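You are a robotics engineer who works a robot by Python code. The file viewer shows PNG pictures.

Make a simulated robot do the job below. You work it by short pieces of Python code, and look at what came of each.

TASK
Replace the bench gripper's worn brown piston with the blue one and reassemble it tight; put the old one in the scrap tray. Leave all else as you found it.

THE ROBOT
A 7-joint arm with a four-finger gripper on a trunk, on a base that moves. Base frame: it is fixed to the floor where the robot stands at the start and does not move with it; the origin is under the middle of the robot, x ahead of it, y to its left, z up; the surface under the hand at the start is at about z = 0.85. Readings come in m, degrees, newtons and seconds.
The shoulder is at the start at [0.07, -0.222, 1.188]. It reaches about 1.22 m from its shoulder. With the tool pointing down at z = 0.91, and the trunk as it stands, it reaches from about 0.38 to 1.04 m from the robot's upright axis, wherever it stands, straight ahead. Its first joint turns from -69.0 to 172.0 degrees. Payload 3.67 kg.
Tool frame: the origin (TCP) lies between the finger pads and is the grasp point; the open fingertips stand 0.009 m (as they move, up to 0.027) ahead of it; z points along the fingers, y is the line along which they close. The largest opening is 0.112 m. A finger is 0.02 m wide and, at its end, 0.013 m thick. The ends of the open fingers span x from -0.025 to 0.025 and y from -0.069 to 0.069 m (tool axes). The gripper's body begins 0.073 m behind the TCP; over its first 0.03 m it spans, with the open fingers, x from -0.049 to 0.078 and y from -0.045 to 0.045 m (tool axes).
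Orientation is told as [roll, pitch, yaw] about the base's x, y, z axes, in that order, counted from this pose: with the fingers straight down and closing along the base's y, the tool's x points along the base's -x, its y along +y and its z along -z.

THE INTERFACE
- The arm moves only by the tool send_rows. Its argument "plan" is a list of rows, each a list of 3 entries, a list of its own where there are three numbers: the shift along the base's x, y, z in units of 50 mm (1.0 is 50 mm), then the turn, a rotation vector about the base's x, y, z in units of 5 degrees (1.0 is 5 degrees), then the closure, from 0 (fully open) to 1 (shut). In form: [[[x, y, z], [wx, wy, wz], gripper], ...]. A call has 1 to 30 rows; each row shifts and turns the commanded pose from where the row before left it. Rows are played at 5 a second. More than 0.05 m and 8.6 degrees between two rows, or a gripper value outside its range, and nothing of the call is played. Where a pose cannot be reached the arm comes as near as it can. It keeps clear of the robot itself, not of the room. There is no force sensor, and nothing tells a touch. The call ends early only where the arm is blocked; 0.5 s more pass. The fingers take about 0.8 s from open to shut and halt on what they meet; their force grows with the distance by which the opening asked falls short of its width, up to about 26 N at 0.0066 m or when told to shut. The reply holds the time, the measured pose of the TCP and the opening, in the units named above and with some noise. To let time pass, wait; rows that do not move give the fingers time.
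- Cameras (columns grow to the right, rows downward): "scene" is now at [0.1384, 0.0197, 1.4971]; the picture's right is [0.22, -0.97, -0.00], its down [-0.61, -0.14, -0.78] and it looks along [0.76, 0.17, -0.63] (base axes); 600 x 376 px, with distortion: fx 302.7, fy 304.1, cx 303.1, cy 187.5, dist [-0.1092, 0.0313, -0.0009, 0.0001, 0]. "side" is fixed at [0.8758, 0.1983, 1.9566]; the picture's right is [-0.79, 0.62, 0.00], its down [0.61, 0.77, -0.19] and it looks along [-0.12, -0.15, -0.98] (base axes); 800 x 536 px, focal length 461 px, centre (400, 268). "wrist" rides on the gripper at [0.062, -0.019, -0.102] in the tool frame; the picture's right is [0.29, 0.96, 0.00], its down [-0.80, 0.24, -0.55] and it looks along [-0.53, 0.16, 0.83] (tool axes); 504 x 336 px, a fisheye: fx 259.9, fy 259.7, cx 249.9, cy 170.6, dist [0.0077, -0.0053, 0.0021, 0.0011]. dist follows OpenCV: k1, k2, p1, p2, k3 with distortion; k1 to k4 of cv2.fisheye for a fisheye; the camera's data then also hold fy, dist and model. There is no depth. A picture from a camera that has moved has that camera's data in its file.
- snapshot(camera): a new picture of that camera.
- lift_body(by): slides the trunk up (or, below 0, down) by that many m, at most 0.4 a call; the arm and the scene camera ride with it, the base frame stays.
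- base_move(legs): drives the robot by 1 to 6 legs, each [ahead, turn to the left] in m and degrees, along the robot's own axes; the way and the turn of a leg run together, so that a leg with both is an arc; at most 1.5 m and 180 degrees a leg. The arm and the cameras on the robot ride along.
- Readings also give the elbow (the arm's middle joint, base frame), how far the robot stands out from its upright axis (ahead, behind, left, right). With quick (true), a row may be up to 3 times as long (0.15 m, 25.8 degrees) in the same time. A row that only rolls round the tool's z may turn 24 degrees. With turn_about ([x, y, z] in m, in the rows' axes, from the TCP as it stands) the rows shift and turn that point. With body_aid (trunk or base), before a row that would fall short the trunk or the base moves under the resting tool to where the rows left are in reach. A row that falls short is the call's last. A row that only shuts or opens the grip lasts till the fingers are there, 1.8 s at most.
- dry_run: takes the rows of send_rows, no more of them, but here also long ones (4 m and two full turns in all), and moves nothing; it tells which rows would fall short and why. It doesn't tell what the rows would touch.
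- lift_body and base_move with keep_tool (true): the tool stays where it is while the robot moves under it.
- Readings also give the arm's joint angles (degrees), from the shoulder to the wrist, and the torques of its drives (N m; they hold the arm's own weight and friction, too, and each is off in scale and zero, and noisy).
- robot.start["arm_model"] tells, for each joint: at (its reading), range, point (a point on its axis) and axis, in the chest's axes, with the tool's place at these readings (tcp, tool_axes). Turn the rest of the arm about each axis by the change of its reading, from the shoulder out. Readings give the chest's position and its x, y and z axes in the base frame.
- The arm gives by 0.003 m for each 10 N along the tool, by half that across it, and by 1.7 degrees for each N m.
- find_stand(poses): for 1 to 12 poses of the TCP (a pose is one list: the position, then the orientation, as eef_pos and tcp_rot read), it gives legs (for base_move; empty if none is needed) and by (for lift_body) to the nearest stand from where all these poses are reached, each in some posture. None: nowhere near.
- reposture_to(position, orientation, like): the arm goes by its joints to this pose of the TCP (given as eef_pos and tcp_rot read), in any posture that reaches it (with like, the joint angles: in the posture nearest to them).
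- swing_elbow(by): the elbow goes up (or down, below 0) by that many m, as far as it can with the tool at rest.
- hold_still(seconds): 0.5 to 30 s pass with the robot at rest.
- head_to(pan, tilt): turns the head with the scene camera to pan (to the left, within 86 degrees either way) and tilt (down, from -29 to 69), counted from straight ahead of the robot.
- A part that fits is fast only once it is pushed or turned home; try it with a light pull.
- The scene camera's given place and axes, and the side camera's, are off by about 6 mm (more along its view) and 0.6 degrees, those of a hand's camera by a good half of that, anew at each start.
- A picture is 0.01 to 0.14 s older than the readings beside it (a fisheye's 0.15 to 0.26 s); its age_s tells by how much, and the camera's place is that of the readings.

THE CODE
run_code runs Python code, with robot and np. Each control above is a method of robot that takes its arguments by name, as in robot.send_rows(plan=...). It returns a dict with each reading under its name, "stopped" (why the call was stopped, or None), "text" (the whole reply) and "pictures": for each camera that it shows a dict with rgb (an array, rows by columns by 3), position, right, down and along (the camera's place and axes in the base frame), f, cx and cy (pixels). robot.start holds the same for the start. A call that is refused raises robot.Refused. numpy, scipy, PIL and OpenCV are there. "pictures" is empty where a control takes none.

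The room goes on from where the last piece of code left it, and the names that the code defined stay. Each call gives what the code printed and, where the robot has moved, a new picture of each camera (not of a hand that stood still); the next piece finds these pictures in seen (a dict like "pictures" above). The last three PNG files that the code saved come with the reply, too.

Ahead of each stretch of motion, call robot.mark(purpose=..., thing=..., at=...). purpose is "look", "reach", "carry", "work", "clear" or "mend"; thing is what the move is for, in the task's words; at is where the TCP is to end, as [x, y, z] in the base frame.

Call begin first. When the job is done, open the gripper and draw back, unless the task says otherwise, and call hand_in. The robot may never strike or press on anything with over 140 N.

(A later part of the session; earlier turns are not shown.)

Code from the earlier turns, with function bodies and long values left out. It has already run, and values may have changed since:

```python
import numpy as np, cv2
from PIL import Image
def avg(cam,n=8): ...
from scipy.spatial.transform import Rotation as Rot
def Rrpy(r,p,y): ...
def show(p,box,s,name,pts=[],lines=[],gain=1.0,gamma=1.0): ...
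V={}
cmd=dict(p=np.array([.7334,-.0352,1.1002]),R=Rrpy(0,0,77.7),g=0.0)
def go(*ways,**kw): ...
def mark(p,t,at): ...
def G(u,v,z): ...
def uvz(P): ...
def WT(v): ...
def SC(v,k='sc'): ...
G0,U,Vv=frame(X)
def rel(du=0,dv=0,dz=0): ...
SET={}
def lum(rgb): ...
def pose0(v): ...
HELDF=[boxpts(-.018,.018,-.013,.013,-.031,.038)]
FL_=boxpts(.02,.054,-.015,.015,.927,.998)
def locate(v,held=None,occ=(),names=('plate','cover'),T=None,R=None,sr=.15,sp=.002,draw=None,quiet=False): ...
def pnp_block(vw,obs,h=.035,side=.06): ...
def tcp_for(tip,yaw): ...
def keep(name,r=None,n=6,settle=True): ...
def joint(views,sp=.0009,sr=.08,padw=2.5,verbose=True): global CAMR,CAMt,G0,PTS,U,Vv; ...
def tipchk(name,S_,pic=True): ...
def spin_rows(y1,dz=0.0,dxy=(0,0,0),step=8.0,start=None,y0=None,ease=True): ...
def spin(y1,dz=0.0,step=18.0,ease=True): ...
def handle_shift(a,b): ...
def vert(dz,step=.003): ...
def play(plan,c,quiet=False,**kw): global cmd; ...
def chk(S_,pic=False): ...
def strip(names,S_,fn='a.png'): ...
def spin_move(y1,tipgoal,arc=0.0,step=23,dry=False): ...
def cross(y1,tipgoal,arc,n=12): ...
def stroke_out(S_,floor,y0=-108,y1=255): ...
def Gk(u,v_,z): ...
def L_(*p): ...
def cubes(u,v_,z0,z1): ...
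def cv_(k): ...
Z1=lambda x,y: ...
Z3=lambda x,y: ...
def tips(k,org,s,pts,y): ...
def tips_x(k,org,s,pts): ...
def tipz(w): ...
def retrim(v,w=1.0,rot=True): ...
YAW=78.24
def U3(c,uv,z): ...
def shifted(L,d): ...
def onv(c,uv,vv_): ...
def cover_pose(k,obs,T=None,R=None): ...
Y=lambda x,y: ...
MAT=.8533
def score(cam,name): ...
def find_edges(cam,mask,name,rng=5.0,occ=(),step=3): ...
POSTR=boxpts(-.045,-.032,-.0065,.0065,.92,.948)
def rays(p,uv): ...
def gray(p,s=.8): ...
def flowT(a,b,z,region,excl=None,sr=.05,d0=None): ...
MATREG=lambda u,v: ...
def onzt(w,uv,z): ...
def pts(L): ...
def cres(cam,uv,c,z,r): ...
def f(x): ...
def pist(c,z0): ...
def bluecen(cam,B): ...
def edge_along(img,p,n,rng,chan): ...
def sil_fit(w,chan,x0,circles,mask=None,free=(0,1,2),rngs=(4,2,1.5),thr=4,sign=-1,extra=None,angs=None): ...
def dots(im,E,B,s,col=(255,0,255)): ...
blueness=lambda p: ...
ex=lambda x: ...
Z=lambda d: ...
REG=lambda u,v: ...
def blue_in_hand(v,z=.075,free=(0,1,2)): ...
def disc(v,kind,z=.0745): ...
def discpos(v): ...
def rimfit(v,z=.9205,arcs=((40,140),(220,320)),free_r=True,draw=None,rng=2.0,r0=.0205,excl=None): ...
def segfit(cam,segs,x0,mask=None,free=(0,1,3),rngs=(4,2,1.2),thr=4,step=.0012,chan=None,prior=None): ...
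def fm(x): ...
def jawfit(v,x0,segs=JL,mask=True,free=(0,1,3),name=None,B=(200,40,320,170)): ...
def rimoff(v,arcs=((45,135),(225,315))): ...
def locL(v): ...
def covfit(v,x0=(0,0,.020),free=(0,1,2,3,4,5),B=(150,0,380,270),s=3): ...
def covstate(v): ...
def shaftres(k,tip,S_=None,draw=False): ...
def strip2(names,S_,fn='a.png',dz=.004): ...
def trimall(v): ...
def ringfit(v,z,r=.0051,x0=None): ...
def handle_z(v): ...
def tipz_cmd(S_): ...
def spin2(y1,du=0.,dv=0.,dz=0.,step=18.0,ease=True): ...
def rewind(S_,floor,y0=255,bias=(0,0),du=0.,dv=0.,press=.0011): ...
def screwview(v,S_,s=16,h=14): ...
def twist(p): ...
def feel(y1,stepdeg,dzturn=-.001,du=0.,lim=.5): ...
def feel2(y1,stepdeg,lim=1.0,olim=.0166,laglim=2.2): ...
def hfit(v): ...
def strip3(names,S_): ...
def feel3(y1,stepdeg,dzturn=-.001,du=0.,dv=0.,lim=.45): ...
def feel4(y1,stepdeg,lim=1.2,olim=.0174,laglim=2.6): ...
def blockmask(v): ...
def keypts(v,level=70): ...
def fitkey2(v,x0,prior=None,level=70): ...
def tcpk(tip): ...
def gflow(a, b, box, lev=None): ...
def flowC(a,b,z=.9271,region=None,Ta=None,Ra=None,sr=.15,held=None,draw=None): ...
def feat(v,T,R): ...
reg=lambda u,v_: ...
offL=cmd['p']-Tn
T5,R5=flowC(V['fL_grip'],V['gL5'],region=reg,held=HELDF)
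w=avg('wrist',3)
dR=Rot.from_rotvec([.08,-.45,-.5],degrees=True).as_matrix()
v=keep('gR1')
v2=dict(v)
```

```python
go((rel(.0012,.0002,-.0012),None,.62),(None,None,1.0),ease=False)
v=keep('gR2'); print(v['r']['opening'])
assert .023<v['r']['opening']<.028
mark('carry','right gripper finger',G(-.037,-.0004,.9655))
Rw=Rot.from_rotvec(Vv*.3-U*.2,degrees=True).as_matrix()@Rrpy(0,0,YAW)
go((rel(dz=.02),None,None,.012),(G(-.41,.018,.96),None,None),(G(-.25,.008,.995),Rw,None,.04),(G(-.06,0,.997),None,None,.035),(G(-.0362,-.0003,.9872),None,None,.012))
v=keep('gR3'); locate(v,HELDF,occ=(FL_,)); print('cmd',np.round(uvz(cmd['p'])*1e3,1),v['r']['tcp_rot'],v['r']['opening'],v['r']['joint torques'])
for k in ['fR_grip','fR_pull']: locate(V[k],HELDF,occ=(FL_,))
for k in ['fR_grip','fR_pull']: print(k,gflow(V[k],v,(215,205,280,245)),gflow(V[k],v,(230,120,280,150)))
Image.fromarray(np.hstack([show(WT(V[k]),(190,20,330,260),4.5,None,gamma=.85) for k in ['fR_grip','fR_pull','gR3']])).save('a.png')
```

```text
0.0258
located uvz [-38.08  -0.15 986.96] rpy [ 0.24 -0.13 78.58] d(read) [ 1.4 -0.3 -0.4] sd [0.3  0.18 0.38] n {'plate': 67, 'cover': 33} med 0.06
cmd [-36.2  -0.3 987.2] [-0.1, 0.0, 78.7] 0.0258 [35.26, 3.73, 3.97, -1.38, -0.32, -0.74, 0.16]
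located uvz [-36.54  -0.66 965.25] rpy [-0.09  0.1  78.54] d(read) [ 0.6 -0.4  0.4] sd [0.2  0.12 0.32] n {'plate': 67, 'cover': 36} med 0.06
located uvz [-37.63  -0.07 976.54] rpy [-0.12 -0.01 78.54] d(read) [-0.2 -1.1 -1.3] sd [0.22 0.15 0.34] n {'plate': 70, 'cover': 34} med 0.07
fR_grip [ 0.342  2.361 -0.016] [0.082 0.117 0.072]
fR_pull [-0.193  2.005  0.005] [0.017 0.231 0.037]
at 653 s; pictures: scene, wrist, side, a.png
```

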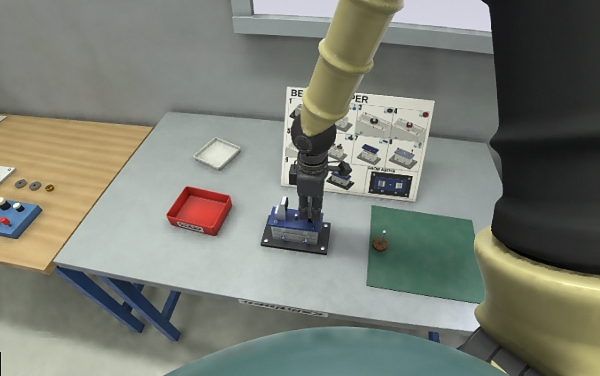

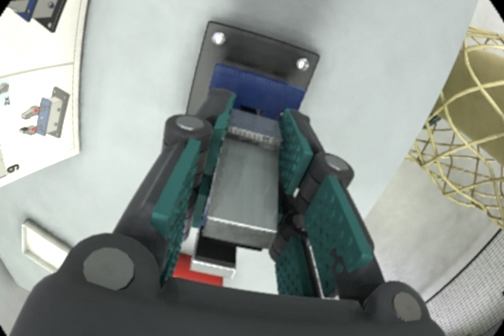

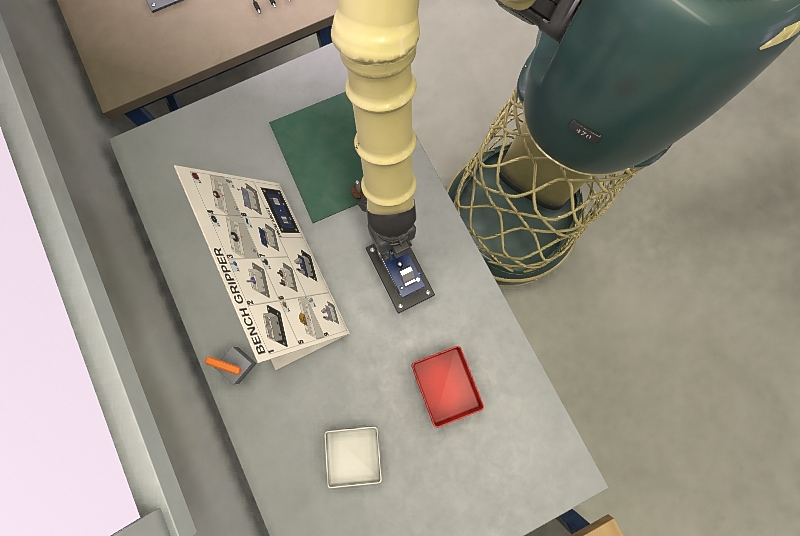

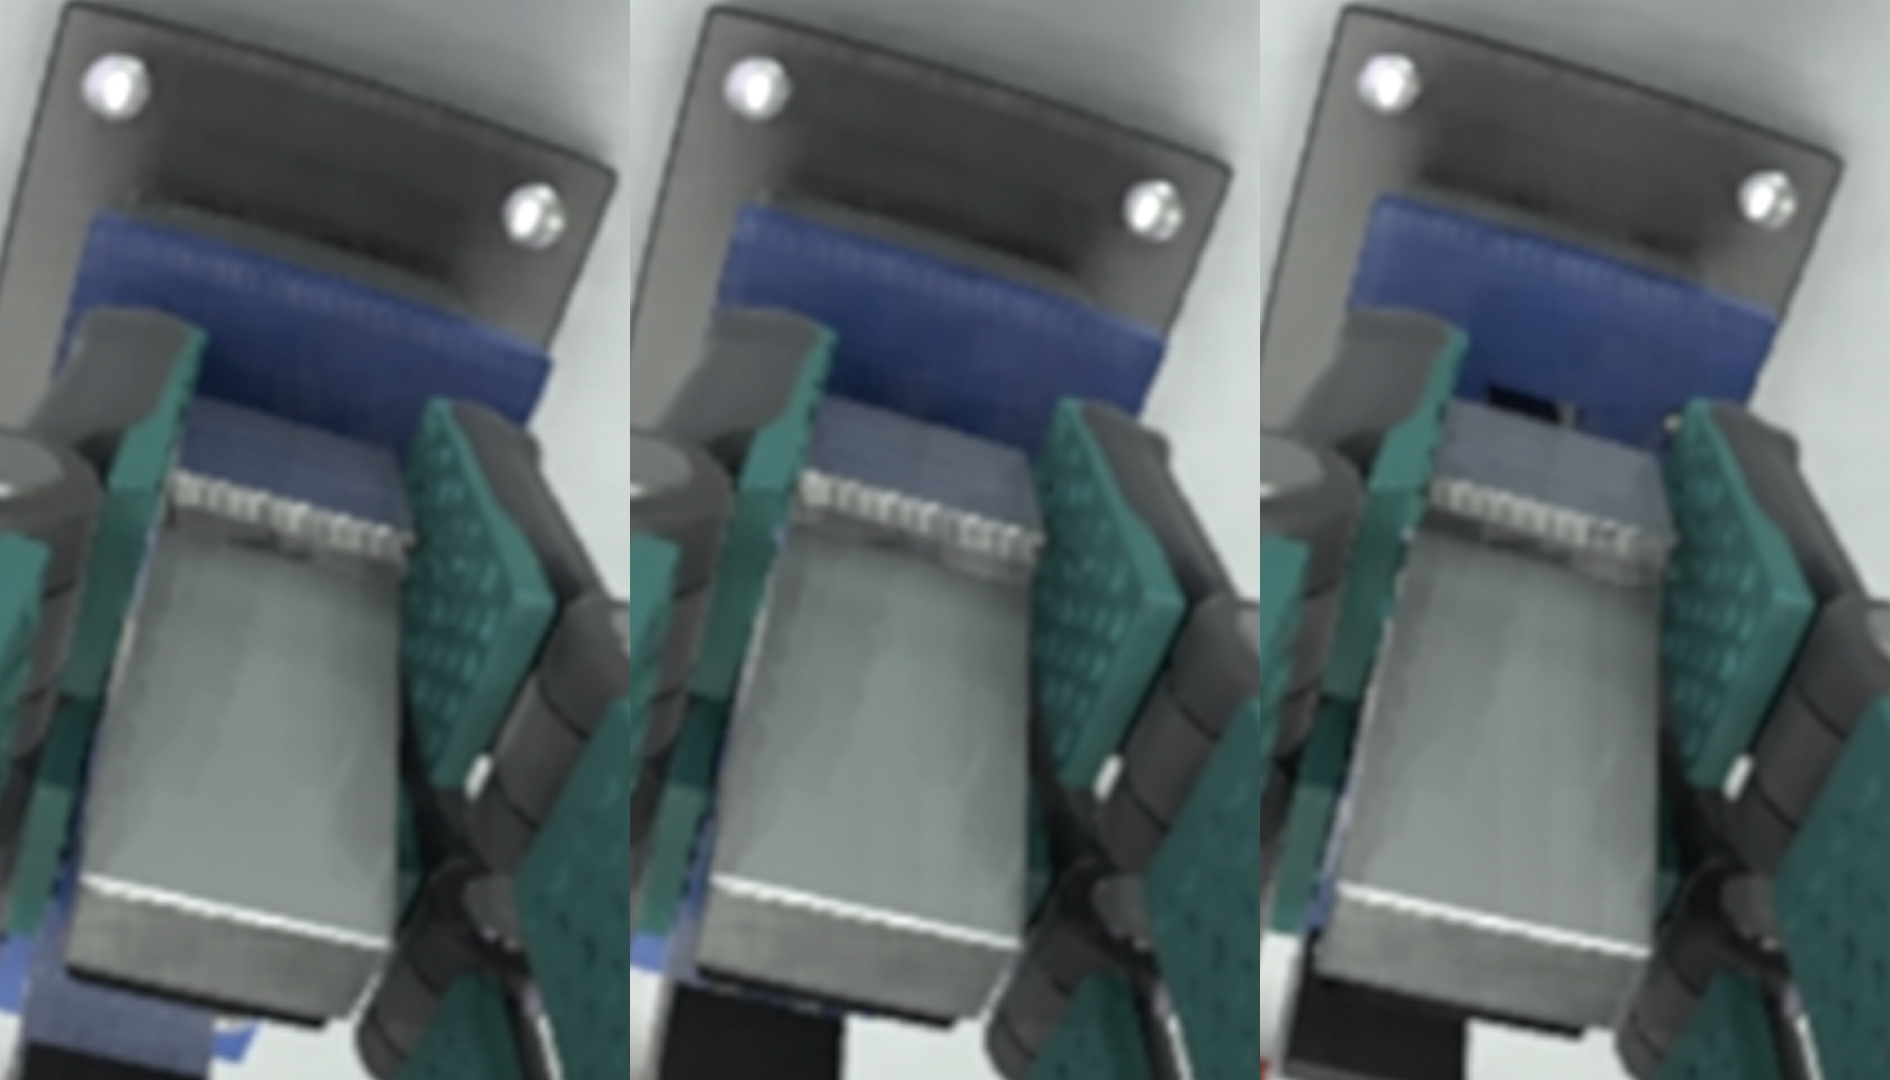

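```python
v=V['gR3']; offR=cmd['p']-v['T']
mark('work','right gripper finger',G(-.0374,-.0003,.965))
go((G(-.0374,-.0002,.9835)+offR,None,None,.002),(G(-.0374,-.0002,.976)+offR,None,None,.002),ease=False)
v=keep('gR4'); locate(v,HELDF,occ=(FL_,)); print('cmd',np.round(uvz(cmd['p']-offR)*1e3,1),v['r']['tcp_rot'],v['r']['opening'],v['r']['joint torques'],V['gR3']['r']['joint torques'])
print(gflow(V['gR3'],v,(215,205,280,235)))
if v['T'][2]<.9785 and v['r']['joint torques'][0]>V['gR3']['r']['joint torques'][0]-2.2:
    go((rel(dz=-.0170),None,None,.0028),ease=False)
    v=keep('gR5'); locate(v,HELDF,occ=(FL_,)); print('cmd',np.round(uvz(cmd['p']-offR)*1e3,1),v['r']['tcp_rot'],v['r']['opening'],v['r']['joint torques'])
    print(gflow(V['gR3'],v,(215,205,280,235)),gflow(V['fR_grip'],v,(215,205,280,235)))
Image.fromarray(np.hstack([show(WT(k),(190,20,330,260),4.5,None,gamma=.85) for k in [V['fR_grip'],V['gR4'],v]])).save('a.png')
```

```text
located uvz [-37.44  -0.58 975.45] rpy [ 0.11 -0.07 78.58] d(read) [ 0.8 -0.4 -0.9] sd [0.31 0.16 0.35] n {'plate': 70, 'cover': 34} med 0.06
cmd [-37.4  -0.2 976. ] [-0.1, 0.0, 78.7] 0.0258 [36.12, 0.7, 2.48, -0.79, -0.49, -0.54, -0.05] [35.26, 3.73, 3.97, -1.38, -0.32, -0.74, 0.16]
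[ 0.013 -0.017 -0.   ]
located uvz [-36.95  -0.16 963.92] rpy [ 0.06  0.22 78.52] d(read) [ 1.2 -0.9 -0.8] sd [0.38 0.14 0.33] n {'plate': 72, 'cover': 35} med 0.05
cmd [-37.4  -0.2 959. ] [-0.2, 0.3, 78.5] 0.0258 [30.27, 2.73, 2.58, 0.31, -0.13, -0.07, 0.0]
[ 0.019 -0.001  0.004] [-0.142  2.054  0.004]
at 657 s; pictures: scene, wrist, side, a.png
```

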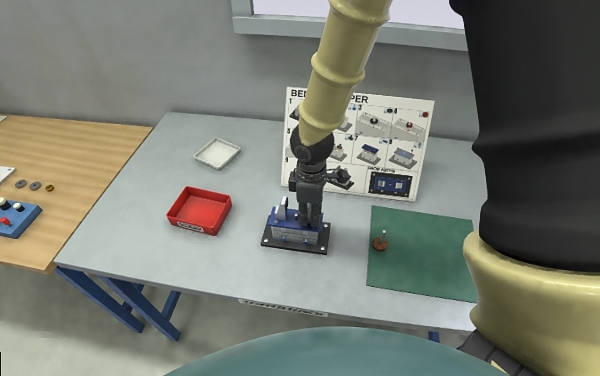

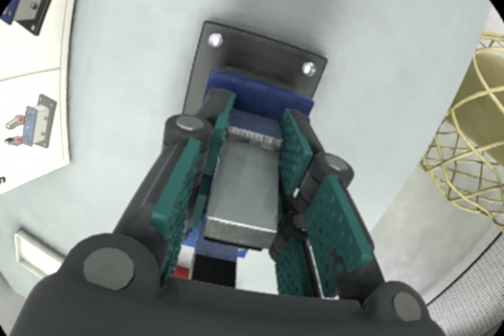

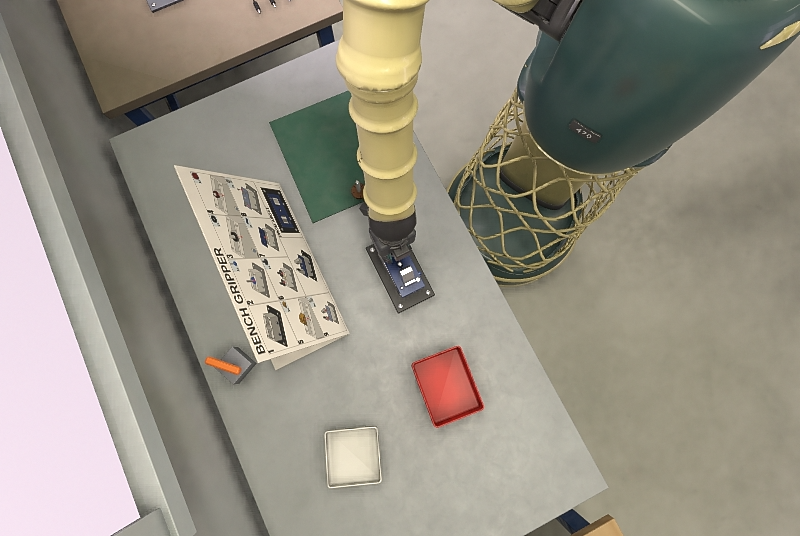

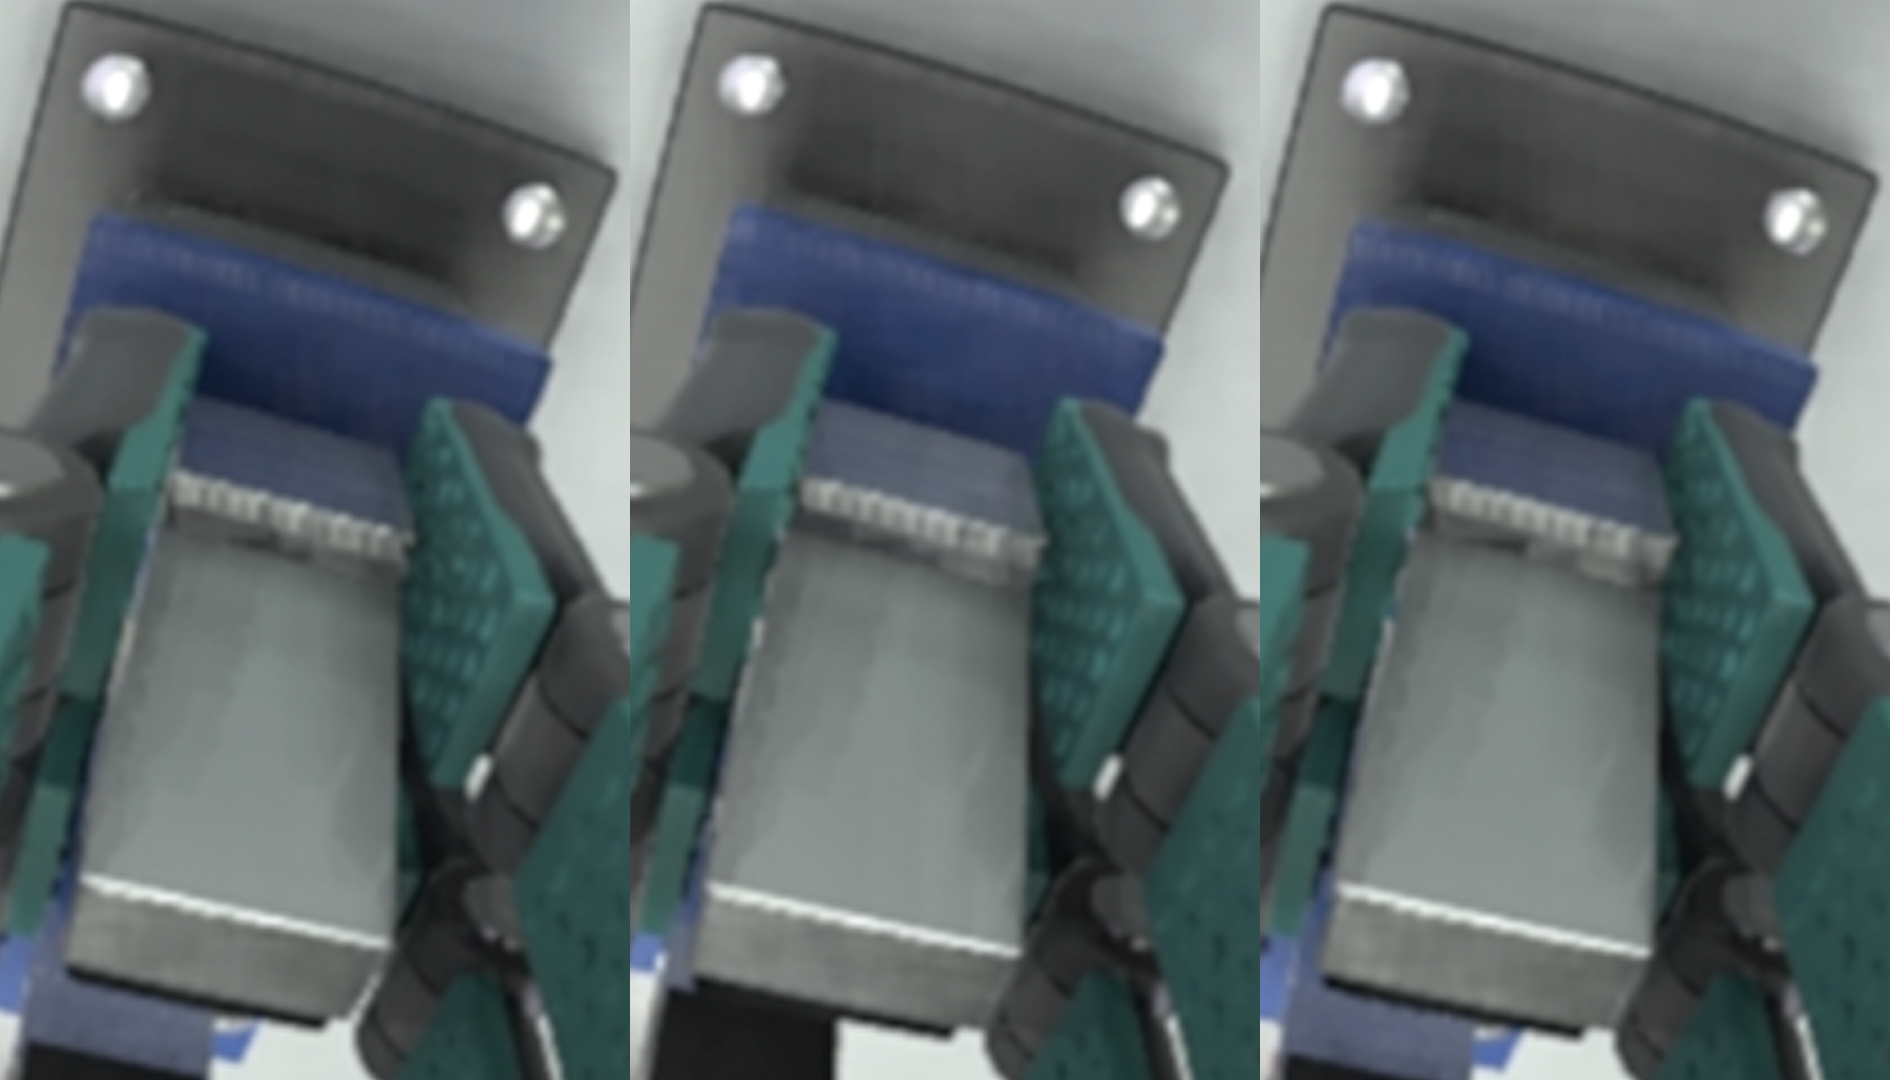

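```python
go((rel(dz=.0072),None,None,.002),ease=False)
v=keep('gR6'); locate(v,HELDF,occ=(FL_,)); print('cmd',np.round(uvz(cmd['p']-offR)*1e3,1),v['r']['tcp_rot'],v['r']['opening'],v['r']['joint torques'],V['gR4']['r']['joint torques'])
print(gflow(V['gR5'],v,(215,205,280,235)))
# scrap tray and old piston from the fixed cameras
d_=SC(v,'sd'); c_=SC(v)
Image.fromarray(np.hstack([show(d_,(395,335,500,440),8,None),show(c_,(150,160,255,265),8,None)])).save('a.png')
print(SET['old']); print([k for k in V if k.startswith('o') or 'old' in k])
```

```text
located uvz [-36.71  -0.08 965.93] rpy [ 0.21 -0.04 78.61] d(read) [-0.6 -0.3 -0.4] sd [0.28 0.13 0.32] n {'plate': 72, 'cover': 35} med 0.07
cmd [-37.4  -0.2 966.2] [-0.1, -0.1, 78.7] 0.0258 [35.98, 1.31, 2.86, -0.44, -0.3, -0.41, -0.05] [36.12, 0.7, 2.48, -0.79, -0.49, -0.54, -0.05]
[-0.005  0.005 -0.   ]
{'p': array([ 0.6979, -0.1757,  0.9285]), 'note': 'rod grip, near pair'}
[]
at 659 s; pictures: scene, wrist, side, a.png
```

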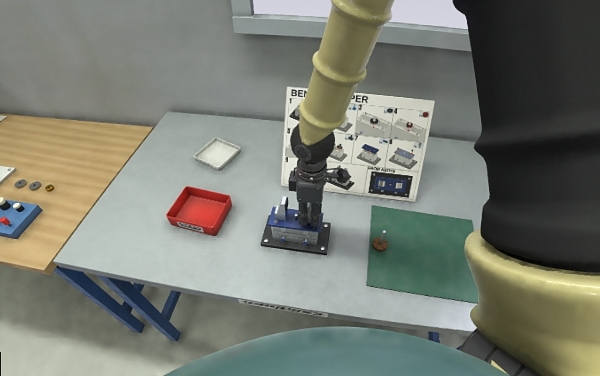

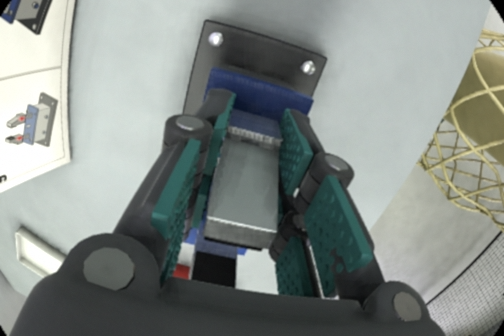

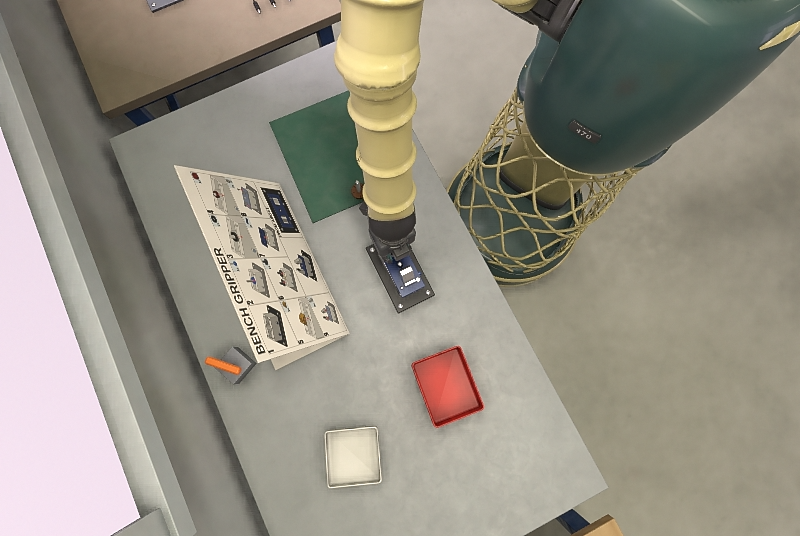

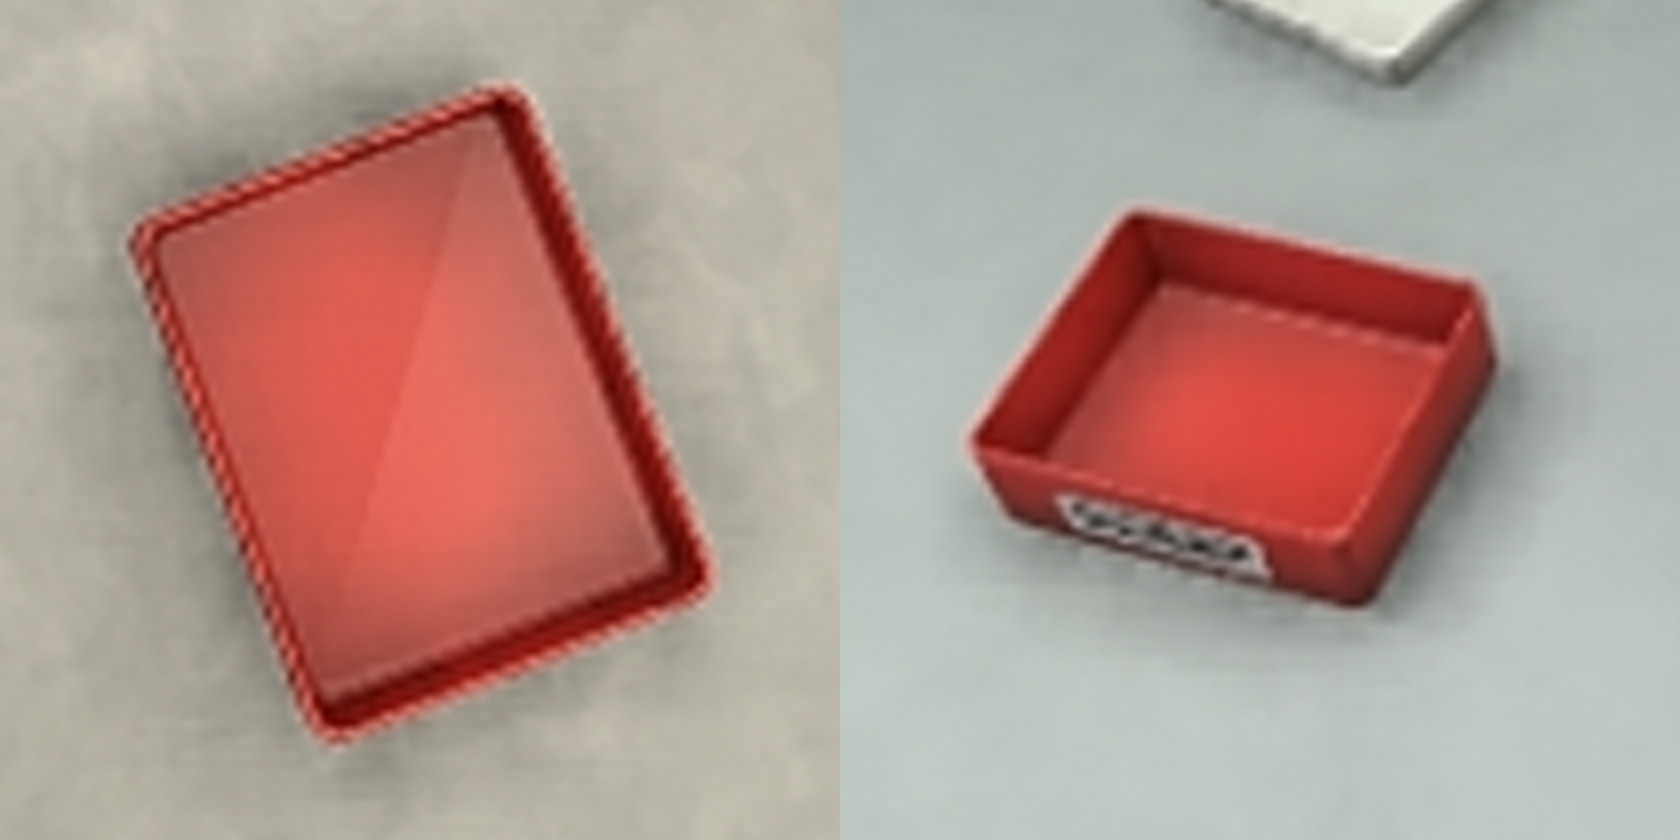

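```python
regR=lambda u,v_:(u>-.075)&(u<-.045)&(abs(v_)<.04)
for k in ['fR_grip','gR4','gR5','gR6']:
    print(k,np.round(uvz(V[k]['T'])*1e3,2),'read',V[k]['r']['eef_pos'][2],round(pose0(V[k])[0][2],4),V[k]['r']['joint torques'])
regP=lambda u,v_:(u>-.095)&(u<-.068)&(abs(v_)<.056)
for a in ['fR_grip','gR5']:
    for b in ['gR5','gR6']:
        if a!=b: print(a,b); flowC(V[a],V[b],region=regR,held=HELDF); flowC(V[a],V[b],z=.8583,region=regP,held=HELDF)
# the left finger seen beyond the held one
for b in ['gR5','gR6']: print(b,gflow(V['fR_grip'],V[b],(188,250,240,272)))
for i in range(4): 
    r=robot.hold_still(seconds=.5) if False else None
ims=[show(SC(V[k]),(285,185,335,235),12,None,gamma=.8) for k in ['fR_grip','gR5','gR6']]
Image.fromarray(np.hstack(ims)).save('a.png')
```

```text
fR_grip [-36.54  -0.66 965.25] read 0.964 0.9649 [35.58, -2.22, 7.91, 1.3, -0.41, -0.41, -0.28]
gR4 [-37.44  -0.58 975.45] read 0.9764 0.9763 [36.12, 0.7, 2.48, -0.79, -0.49, -0.54, -0.05]
gR5 [-36.95  -0.16 963.92] read 0.9644 0.9647 [30.27, 2.73, 2.58, 0.31, -0.13, -0.07, 0.0]
gR6 [-36.71  -0.08 965.93] read 0.9657 0.9663 [35.98, 1.31, 2.86, -0.44, -0.3, -0.41, -0.05]
fR_grip gR5
flowC [-36.58  -0.25 963.59] [ 0.05  0.3  78.55] n 2106
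flowC [-37.1   -1.08 963.81] [-0.5   0.1  78.37] n 2837
fR_grip gR6
flowC [-36.41  -0.26 964.9 ] [ 0.21  0.03 78.62] n 2161
flowC [-37.09  -1.73 965.74] [-0.73 -0.26 78.41] n 2837
gR5 gR6
flowC [-36.76  -0.18 965.45] [ 0.25 -0.05 78.55] n 2050
flowC [-36.75  -0.   965.69] [ 0.22 -0.05 78.54] n 2908
gR5 [0.007 2.617 0.   ]
gR6 [ 0.366 -0.257 -0.008]
at 659 s; pictures: a.png
```

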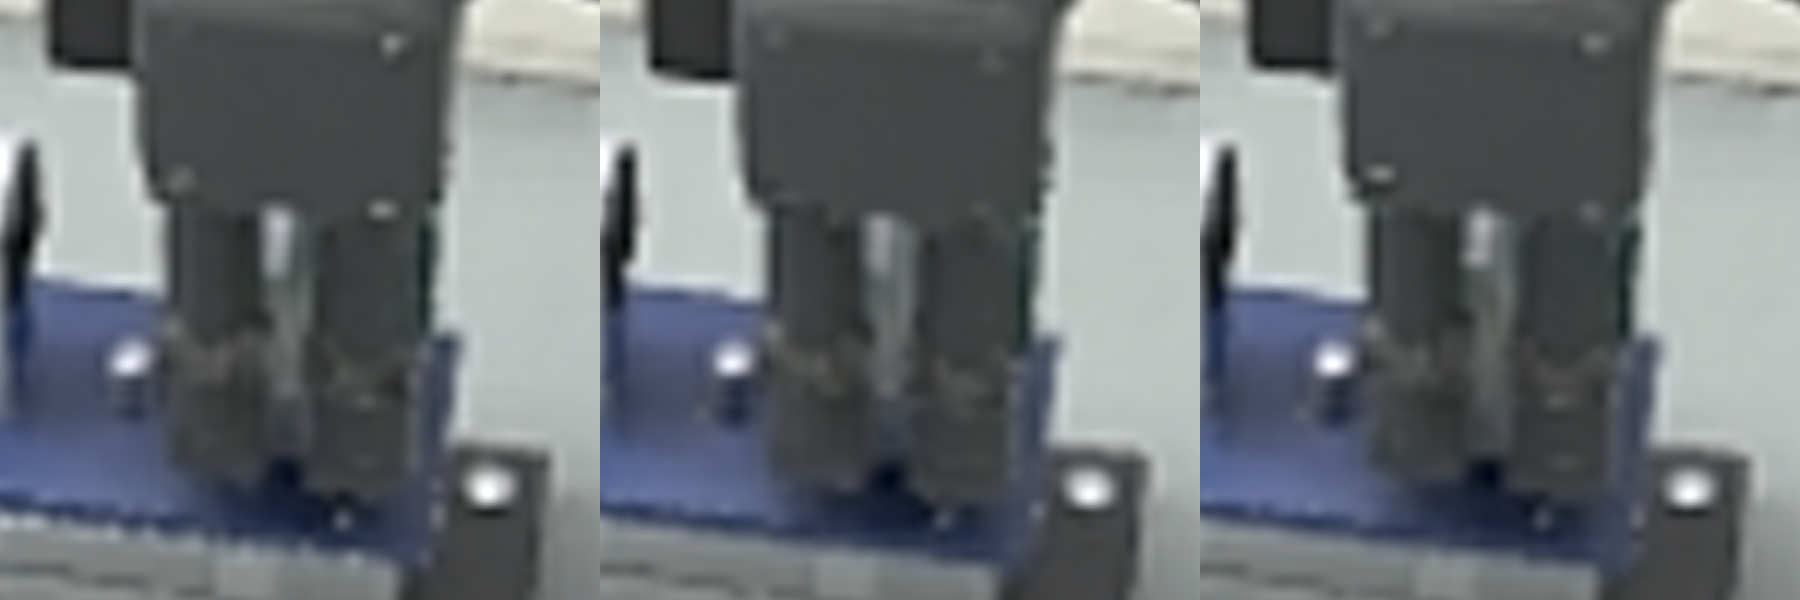

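```python
go((rel(dz=.0018),None,None,.002),ease=False)
v=keep('gR7'); locate(v,HELDF,occ=(FL_,)); print('cmd',np.round(uvz(cmd['p']-offR)*1e3,1),v['r']['eef_pos'],v['r']['tcp_rot'],v['r']['opening'],v['r']['joint torques'])
flowC(V['gR6'],v,region=regR,held=HELDF); flowC(V['gR6'],v,z=.8583,region=regP,held=HELDF)
print(gflow(V['gR5'],v,(215,205,280,235)),gflow(V['gR6'],v,(188,250,240,272)))
```

```text
located uvz [-37.01  -0.57 967.5 ] rpy [ 0.2  -0.04 78.56] d(read) [ 0.  0. -1.] sd [0.35 0.14 0.34] n {'plate': 72, 'cover': 35} med 0.06
cmd [-37.4  -0.2 968. ] [0.7335, -0.0033, 0.9678] [-0.1, -0.1, 78.7] 0.0258 [35.71, 1.49, 3.9, -0.24, -0.44, -0.58, -0.2]
flowC [-37.06  -0.54 967.44] [ 0.21 -0.06 78.79] n 2019
flowC [-37.07  -0.49 967.57] [ 0.19 -0.05 78.57] n 2792
[-0.005  0.005  0.   ] [-0.765 -1.507 -0.003]
at 660 s; pictures: scene, wrist, side
```

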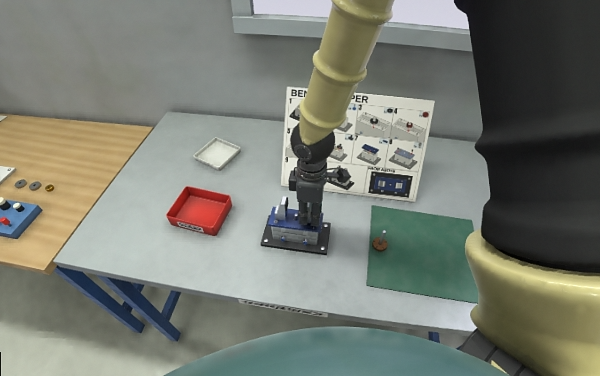

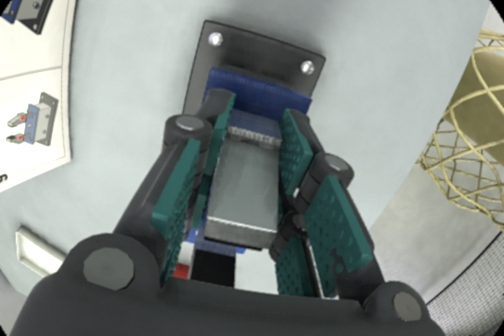

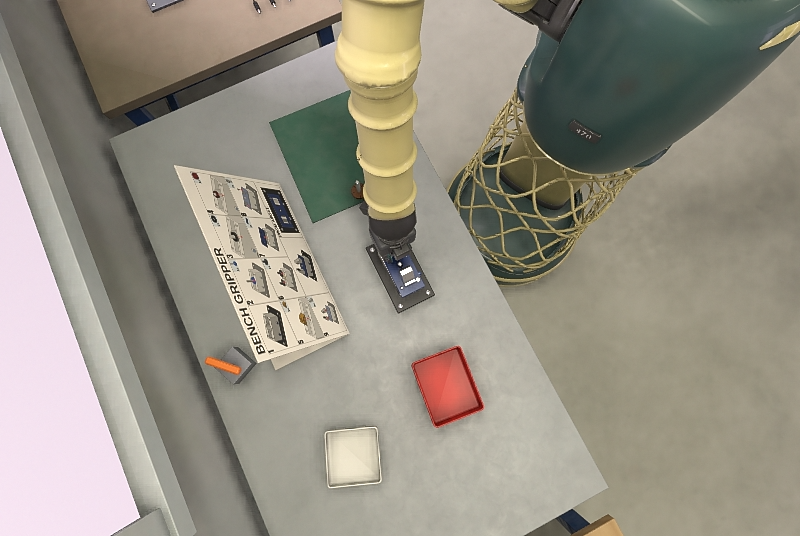

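```python
mark('work','right gripper finger',G(-.0371,-.0003,.964))
go((G(-.0374,-.0002,.9835)+offR,None,None,.005),ease=False)
v=keep('gR8',robot.hold_still(seconds=.5),settle=False); locate(v,HELDF,occ=(FL_,)); print('cmd',np.round(uvz(cmd['p']-offR)*1e3,1),v['r']['joint torques'])
e=np.array([-.0373,-.0004])-uvz(v['T'])[:2]; print(e*1e3); e=np.clip(e,-.001,.001)*(np.abs(e)>.0003)
go((rel(e[0],e[1],-.0075),None,None,.0025),ease=False)
v=keep('gR9',n=4); locate(v,HELDF,occ=(FL_,)); print('cmd',np.round(uvz(cmd['p']-offR)*1e3,1),v['r']['joint torques'])
if v['T'][2]<.9785:
    go((rel(dz=-.019),None,None,.003),ease=False)
    v=keep('gR10'); locate(v,HELDF,occ=(FL_,)); print('cmd',np.round(uvz(cmd['p']-offR)*1e3,1),v['r']['tcp_rot'],v['r']['opening'],v['r']['joint torques'])
    print(gflow(V['gR5'],v,(215,205,280,235)),gflow(V['gR5'],v,(188,250,240,272)))
    flowC(V['gR5'],v,z=.8583,region=regP,held=HELDF)
```

```text
located uvz [-37.23  -0.41 983.47] rpy [ 0.3  -0.13 78.61] d(read) [ 1.1 -1.2 -0. ] sd [0.3  0.17 0.38] n {'plate': 69, 'cover': 34} med 0.07
cmd [-37.4  -0.2 983.5] [32.92, 1.49, 2.77, -0.45, -0.34, -0.37, -0.04]
[-0.066   0.0122]
located uvz [-36.79  -0.78 975.6 ] rpy [ 0.1  -0.12 78.57] d(read) [ 0.9 -0.3 -1.7] sd [0.34 0.16 0.35] n {'plate': 71, 'cover': 34} med 0.07
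cmd [-37.4  -0.2 976. ] [35.48, 0.78, 2.65, -0.08, -0.41, -0.66, -0.04]
located uvz [-36.69  -0.18 963.99] rpy [ 0.04  0.08 78.53] d(read) [ 1.2 -0.3 -1.8] sd [0.35 0.13 0.33] n {'plate': 72, 'cover': 35} med 0.06
cmd [-37.4  -0.2 957. ] [-0.2, 0.0, 78.7] 0.0258 [28.62, 3.21, 1.52, 1.93, -0.42, -0.34, -0.13]
[-0.002 -0.001 -0.002] [ 0.001 -0.273 -0.001]
flowC [-36.73  -0.29 963.85] [-0.02  0.07 78.49] n 2908
at 665 s; pictures: scene, wrist, side
```

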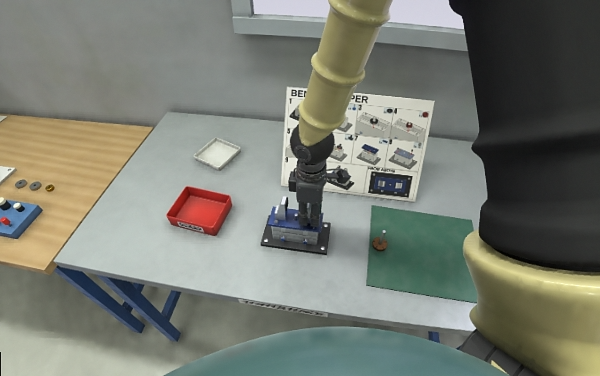

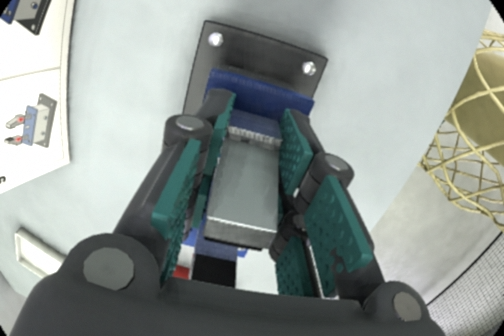

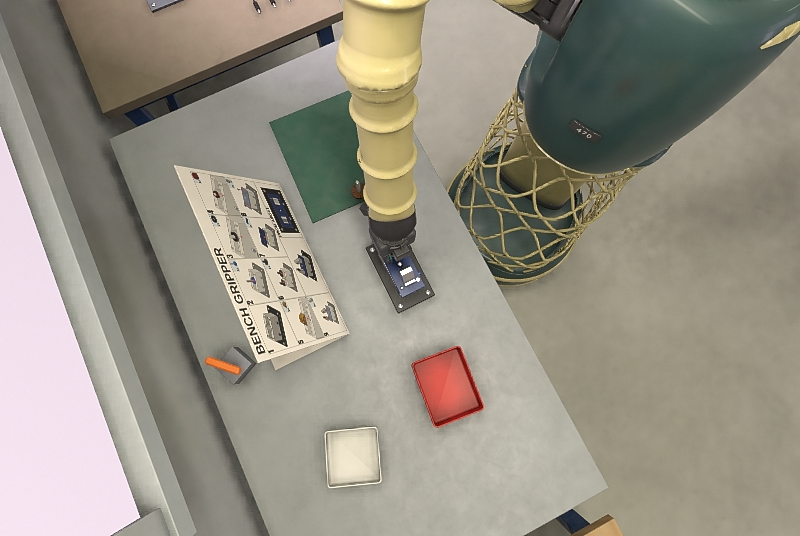

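```python
def stepR(name,zc):
    dz=zc-(cmd['p']-offR)[2]
    go((rel(dz=dz),None,None,.002),ease=False)
    v=keep(name); locate(v,HELDF,occ=(FL_,),quiet=True)
    T_,R_=flowC(V['gR5'],v,z=.8583,region=regP,held=HELDF)
    print(name,'cmd z',zc,'loc z %.2f'%(v['T'][2]*1e3),'read',v['r']['eef_pos'][2],v['r']['joint torques'],gflow(V['gR5'],v,(188,250,240,272)))
    return T_[2]
z1=stepR('gR11',.9646)
z2=stepR('gR12',.9659)
```

```text
flowC [-36.98  -0.48 964.07] [-0.11 -0.07 78.47] n 2908
gR11 cmd z 0.9646 loc z 964.17 read 0.9649 [36.29, 1.04, 4.37, 1.43, -0.38, -0.87, 0.0] [-0.038 -0.469 -0.005]
flowC [-37.22  -0.38 964.62] [-0.05  0.02 78.44] n 2908
gR12 cmd z 0.9659 loc z 964.64 read 0.9646 [35.72, 3.05, 3.76, 2.13, -0.16, -0.64, 0.03] [-0.022 -0.986 -0.005]
at 667 s; pictures: scene, wrist, side
```

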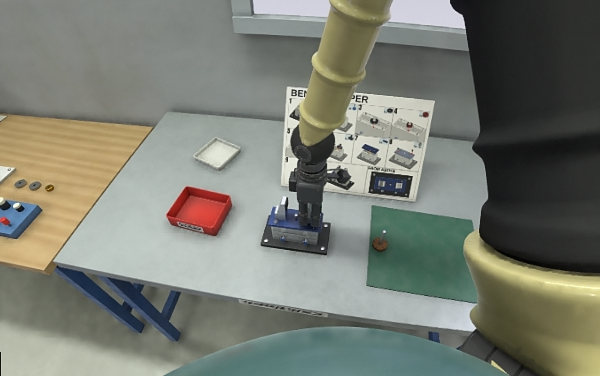

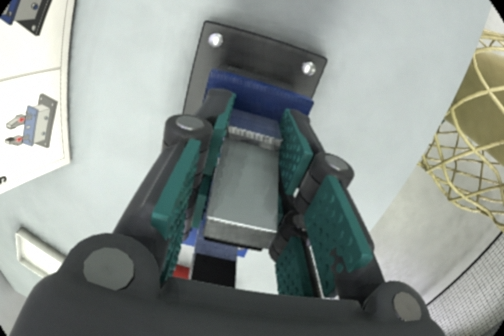

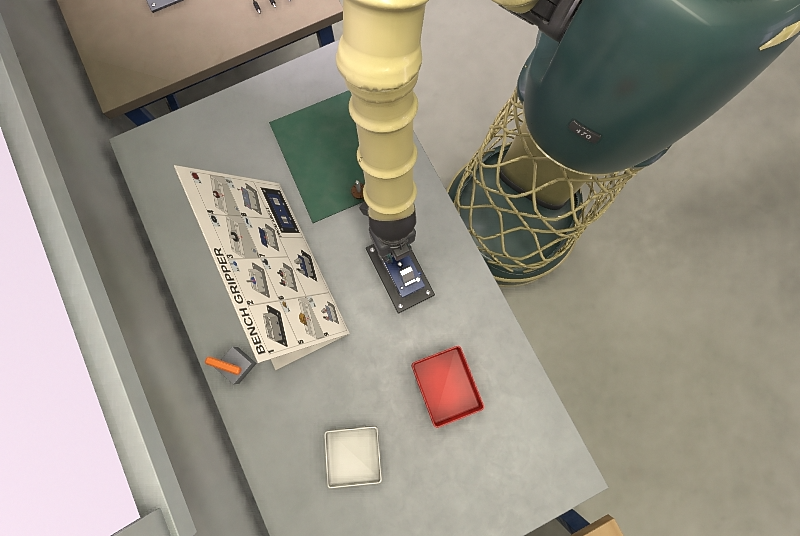

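```python
z3=stepR('gR13',.9669)
tq=[robot.snapshot(camera='side').get('joint torques') for _ in range(6)]; print(tq)
```

```text
flowC [-37.29   0.07 966.94] [ 0.15 -0.03 78.61] n 2908
gR13 cmd z 0.9669 loc z 967.05 read 0.9678 [35.94, 0.58, 2.78, -0.14, -0.21, -0.58, -0.17] [ 0.696 -3.739 -0.011]
[None, None, None, None, None, None]
at 668 s; pictures: scene, wrist, side
```

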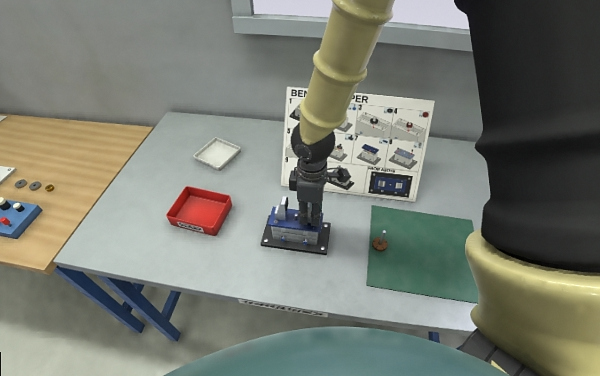

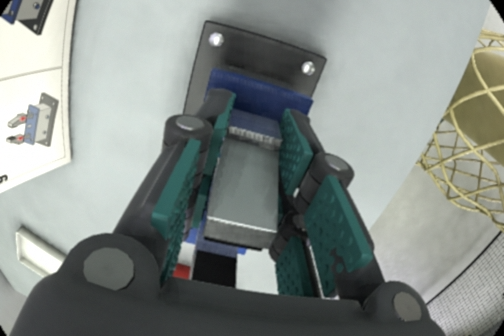

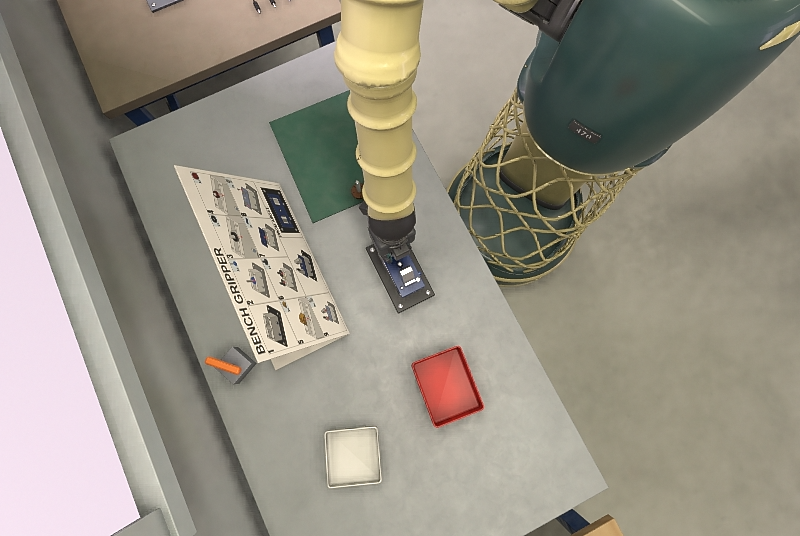

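```python
mark('work','right gripper finger',G(-.0371,-.0003,.964))
go((G(-.0374,-.0002,.9835)+offR,None,None,.005),ease=False)
v=keep('gR14',robot.hold_still(seconds=.5),settle=False); locate(v,HELDF,occ=(FL_,)); print('cmd',np.round(uvz(cmd['p']-offR)*1e3,1),v['r']['joint torques'])
e=np.array([-.0372,-.0004])-uvz(v['T'])[:2]; print(e*1e3); e=np.clip(e,-.001,.001)*(np.abs(e)>.0004)
r=go((rel(e[0],e[1],-.0075),None,None,.0025),ease=False); print(r['eef_pos'],r['joint torques'])
assert r['eef_pos'][2]<.9788
go((rel(dz=-.019),None,None,.003),ease=False)
v=keep('gR15'); locate(v,HELDF,occ=(FL_,)); print('cmd',np.round(uvz(cmd['p']-offR)*1e3,1),v['r']['tcp_rot'],v['r']['opening'],v['r']['joint torques'])
flowC(V['gR5'],v,z=.8583,region=regP,held=HELDF)
go((rel(dz=.0066),None,None,.0025),(rel(dz=.0086),None,None,.001),ease=False)
v=keep('gR16'); locate(v,HELDF,occ=(FL_,)); print('cmd',np.round(uvz(cmd['p']-offR)*1e3,1),v['r']['joint torques'])
flowC(V['gR5'],v,z=.8583,region=regP,held=HELDF); print(gflow(V['gR5'],v,(188,250,240,272)),gflow(V['gR5'],v,(215,205,280,235)))
```

```text
located uvz [-37.28  -0.23 983.61] rpy [ 0.23 -0.13 78.62] d(read) [ 0.2 -0.3 -0.3] sd [0.33 0.17 0.37] n {'plate': 68, 'cover': 34} med 0.07
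cmd [-37.4  -0.2 983.5] [33.17, 1.41, 2.23, 0.14, -0.41, -0.58, -0.1]
[ 0.0774 -0.1687]
[0.7324, -0.003, 0.9756] [34.52, 1.14, 2.6, 1.31, -0.36, -0.52, 0.05]
located uvz [-36.41  -0.17 963.96] rpy [ 0.01  0.08 78.55] d(read) [-0.5 -0.6 -0.2] sd [0.36 0.13 0.32] n {'plate': 72, 'cover': 35} med 0.05
cmd [-37.4  -0.2 957. ] [-0.2, 0.0, 78.6] 0.0258 [28.54, 3.9, 0.1, 2.73, -0.27, -0.37, 0.12]
flowC [-36.45  -0.18 963.96] [ 0.01  0.09 78.6 ] n 2908
located uvz [-37.16  -0.86 965.77] rpy [ 0.02 -0.05 78.53] d(read) [ 0.2 -1.5 -0. ] sd [0.31 0.14 0.32] n {'plate': 72, 'cover': 34} med 0.06
cmd [-37.4  -0.2 965.6] [34.9, 0.52, 3.02, -0.5, -0.18, -0.5, 0.1]
flowC [-37.2   -0.75 965.62] [ 0.04 -0.06 78.57] n 2908
[-0.655 -2.325 -0.007] [-0.     0.004 -0.002]
at 675 s; pictures: scene, wrist, side
```

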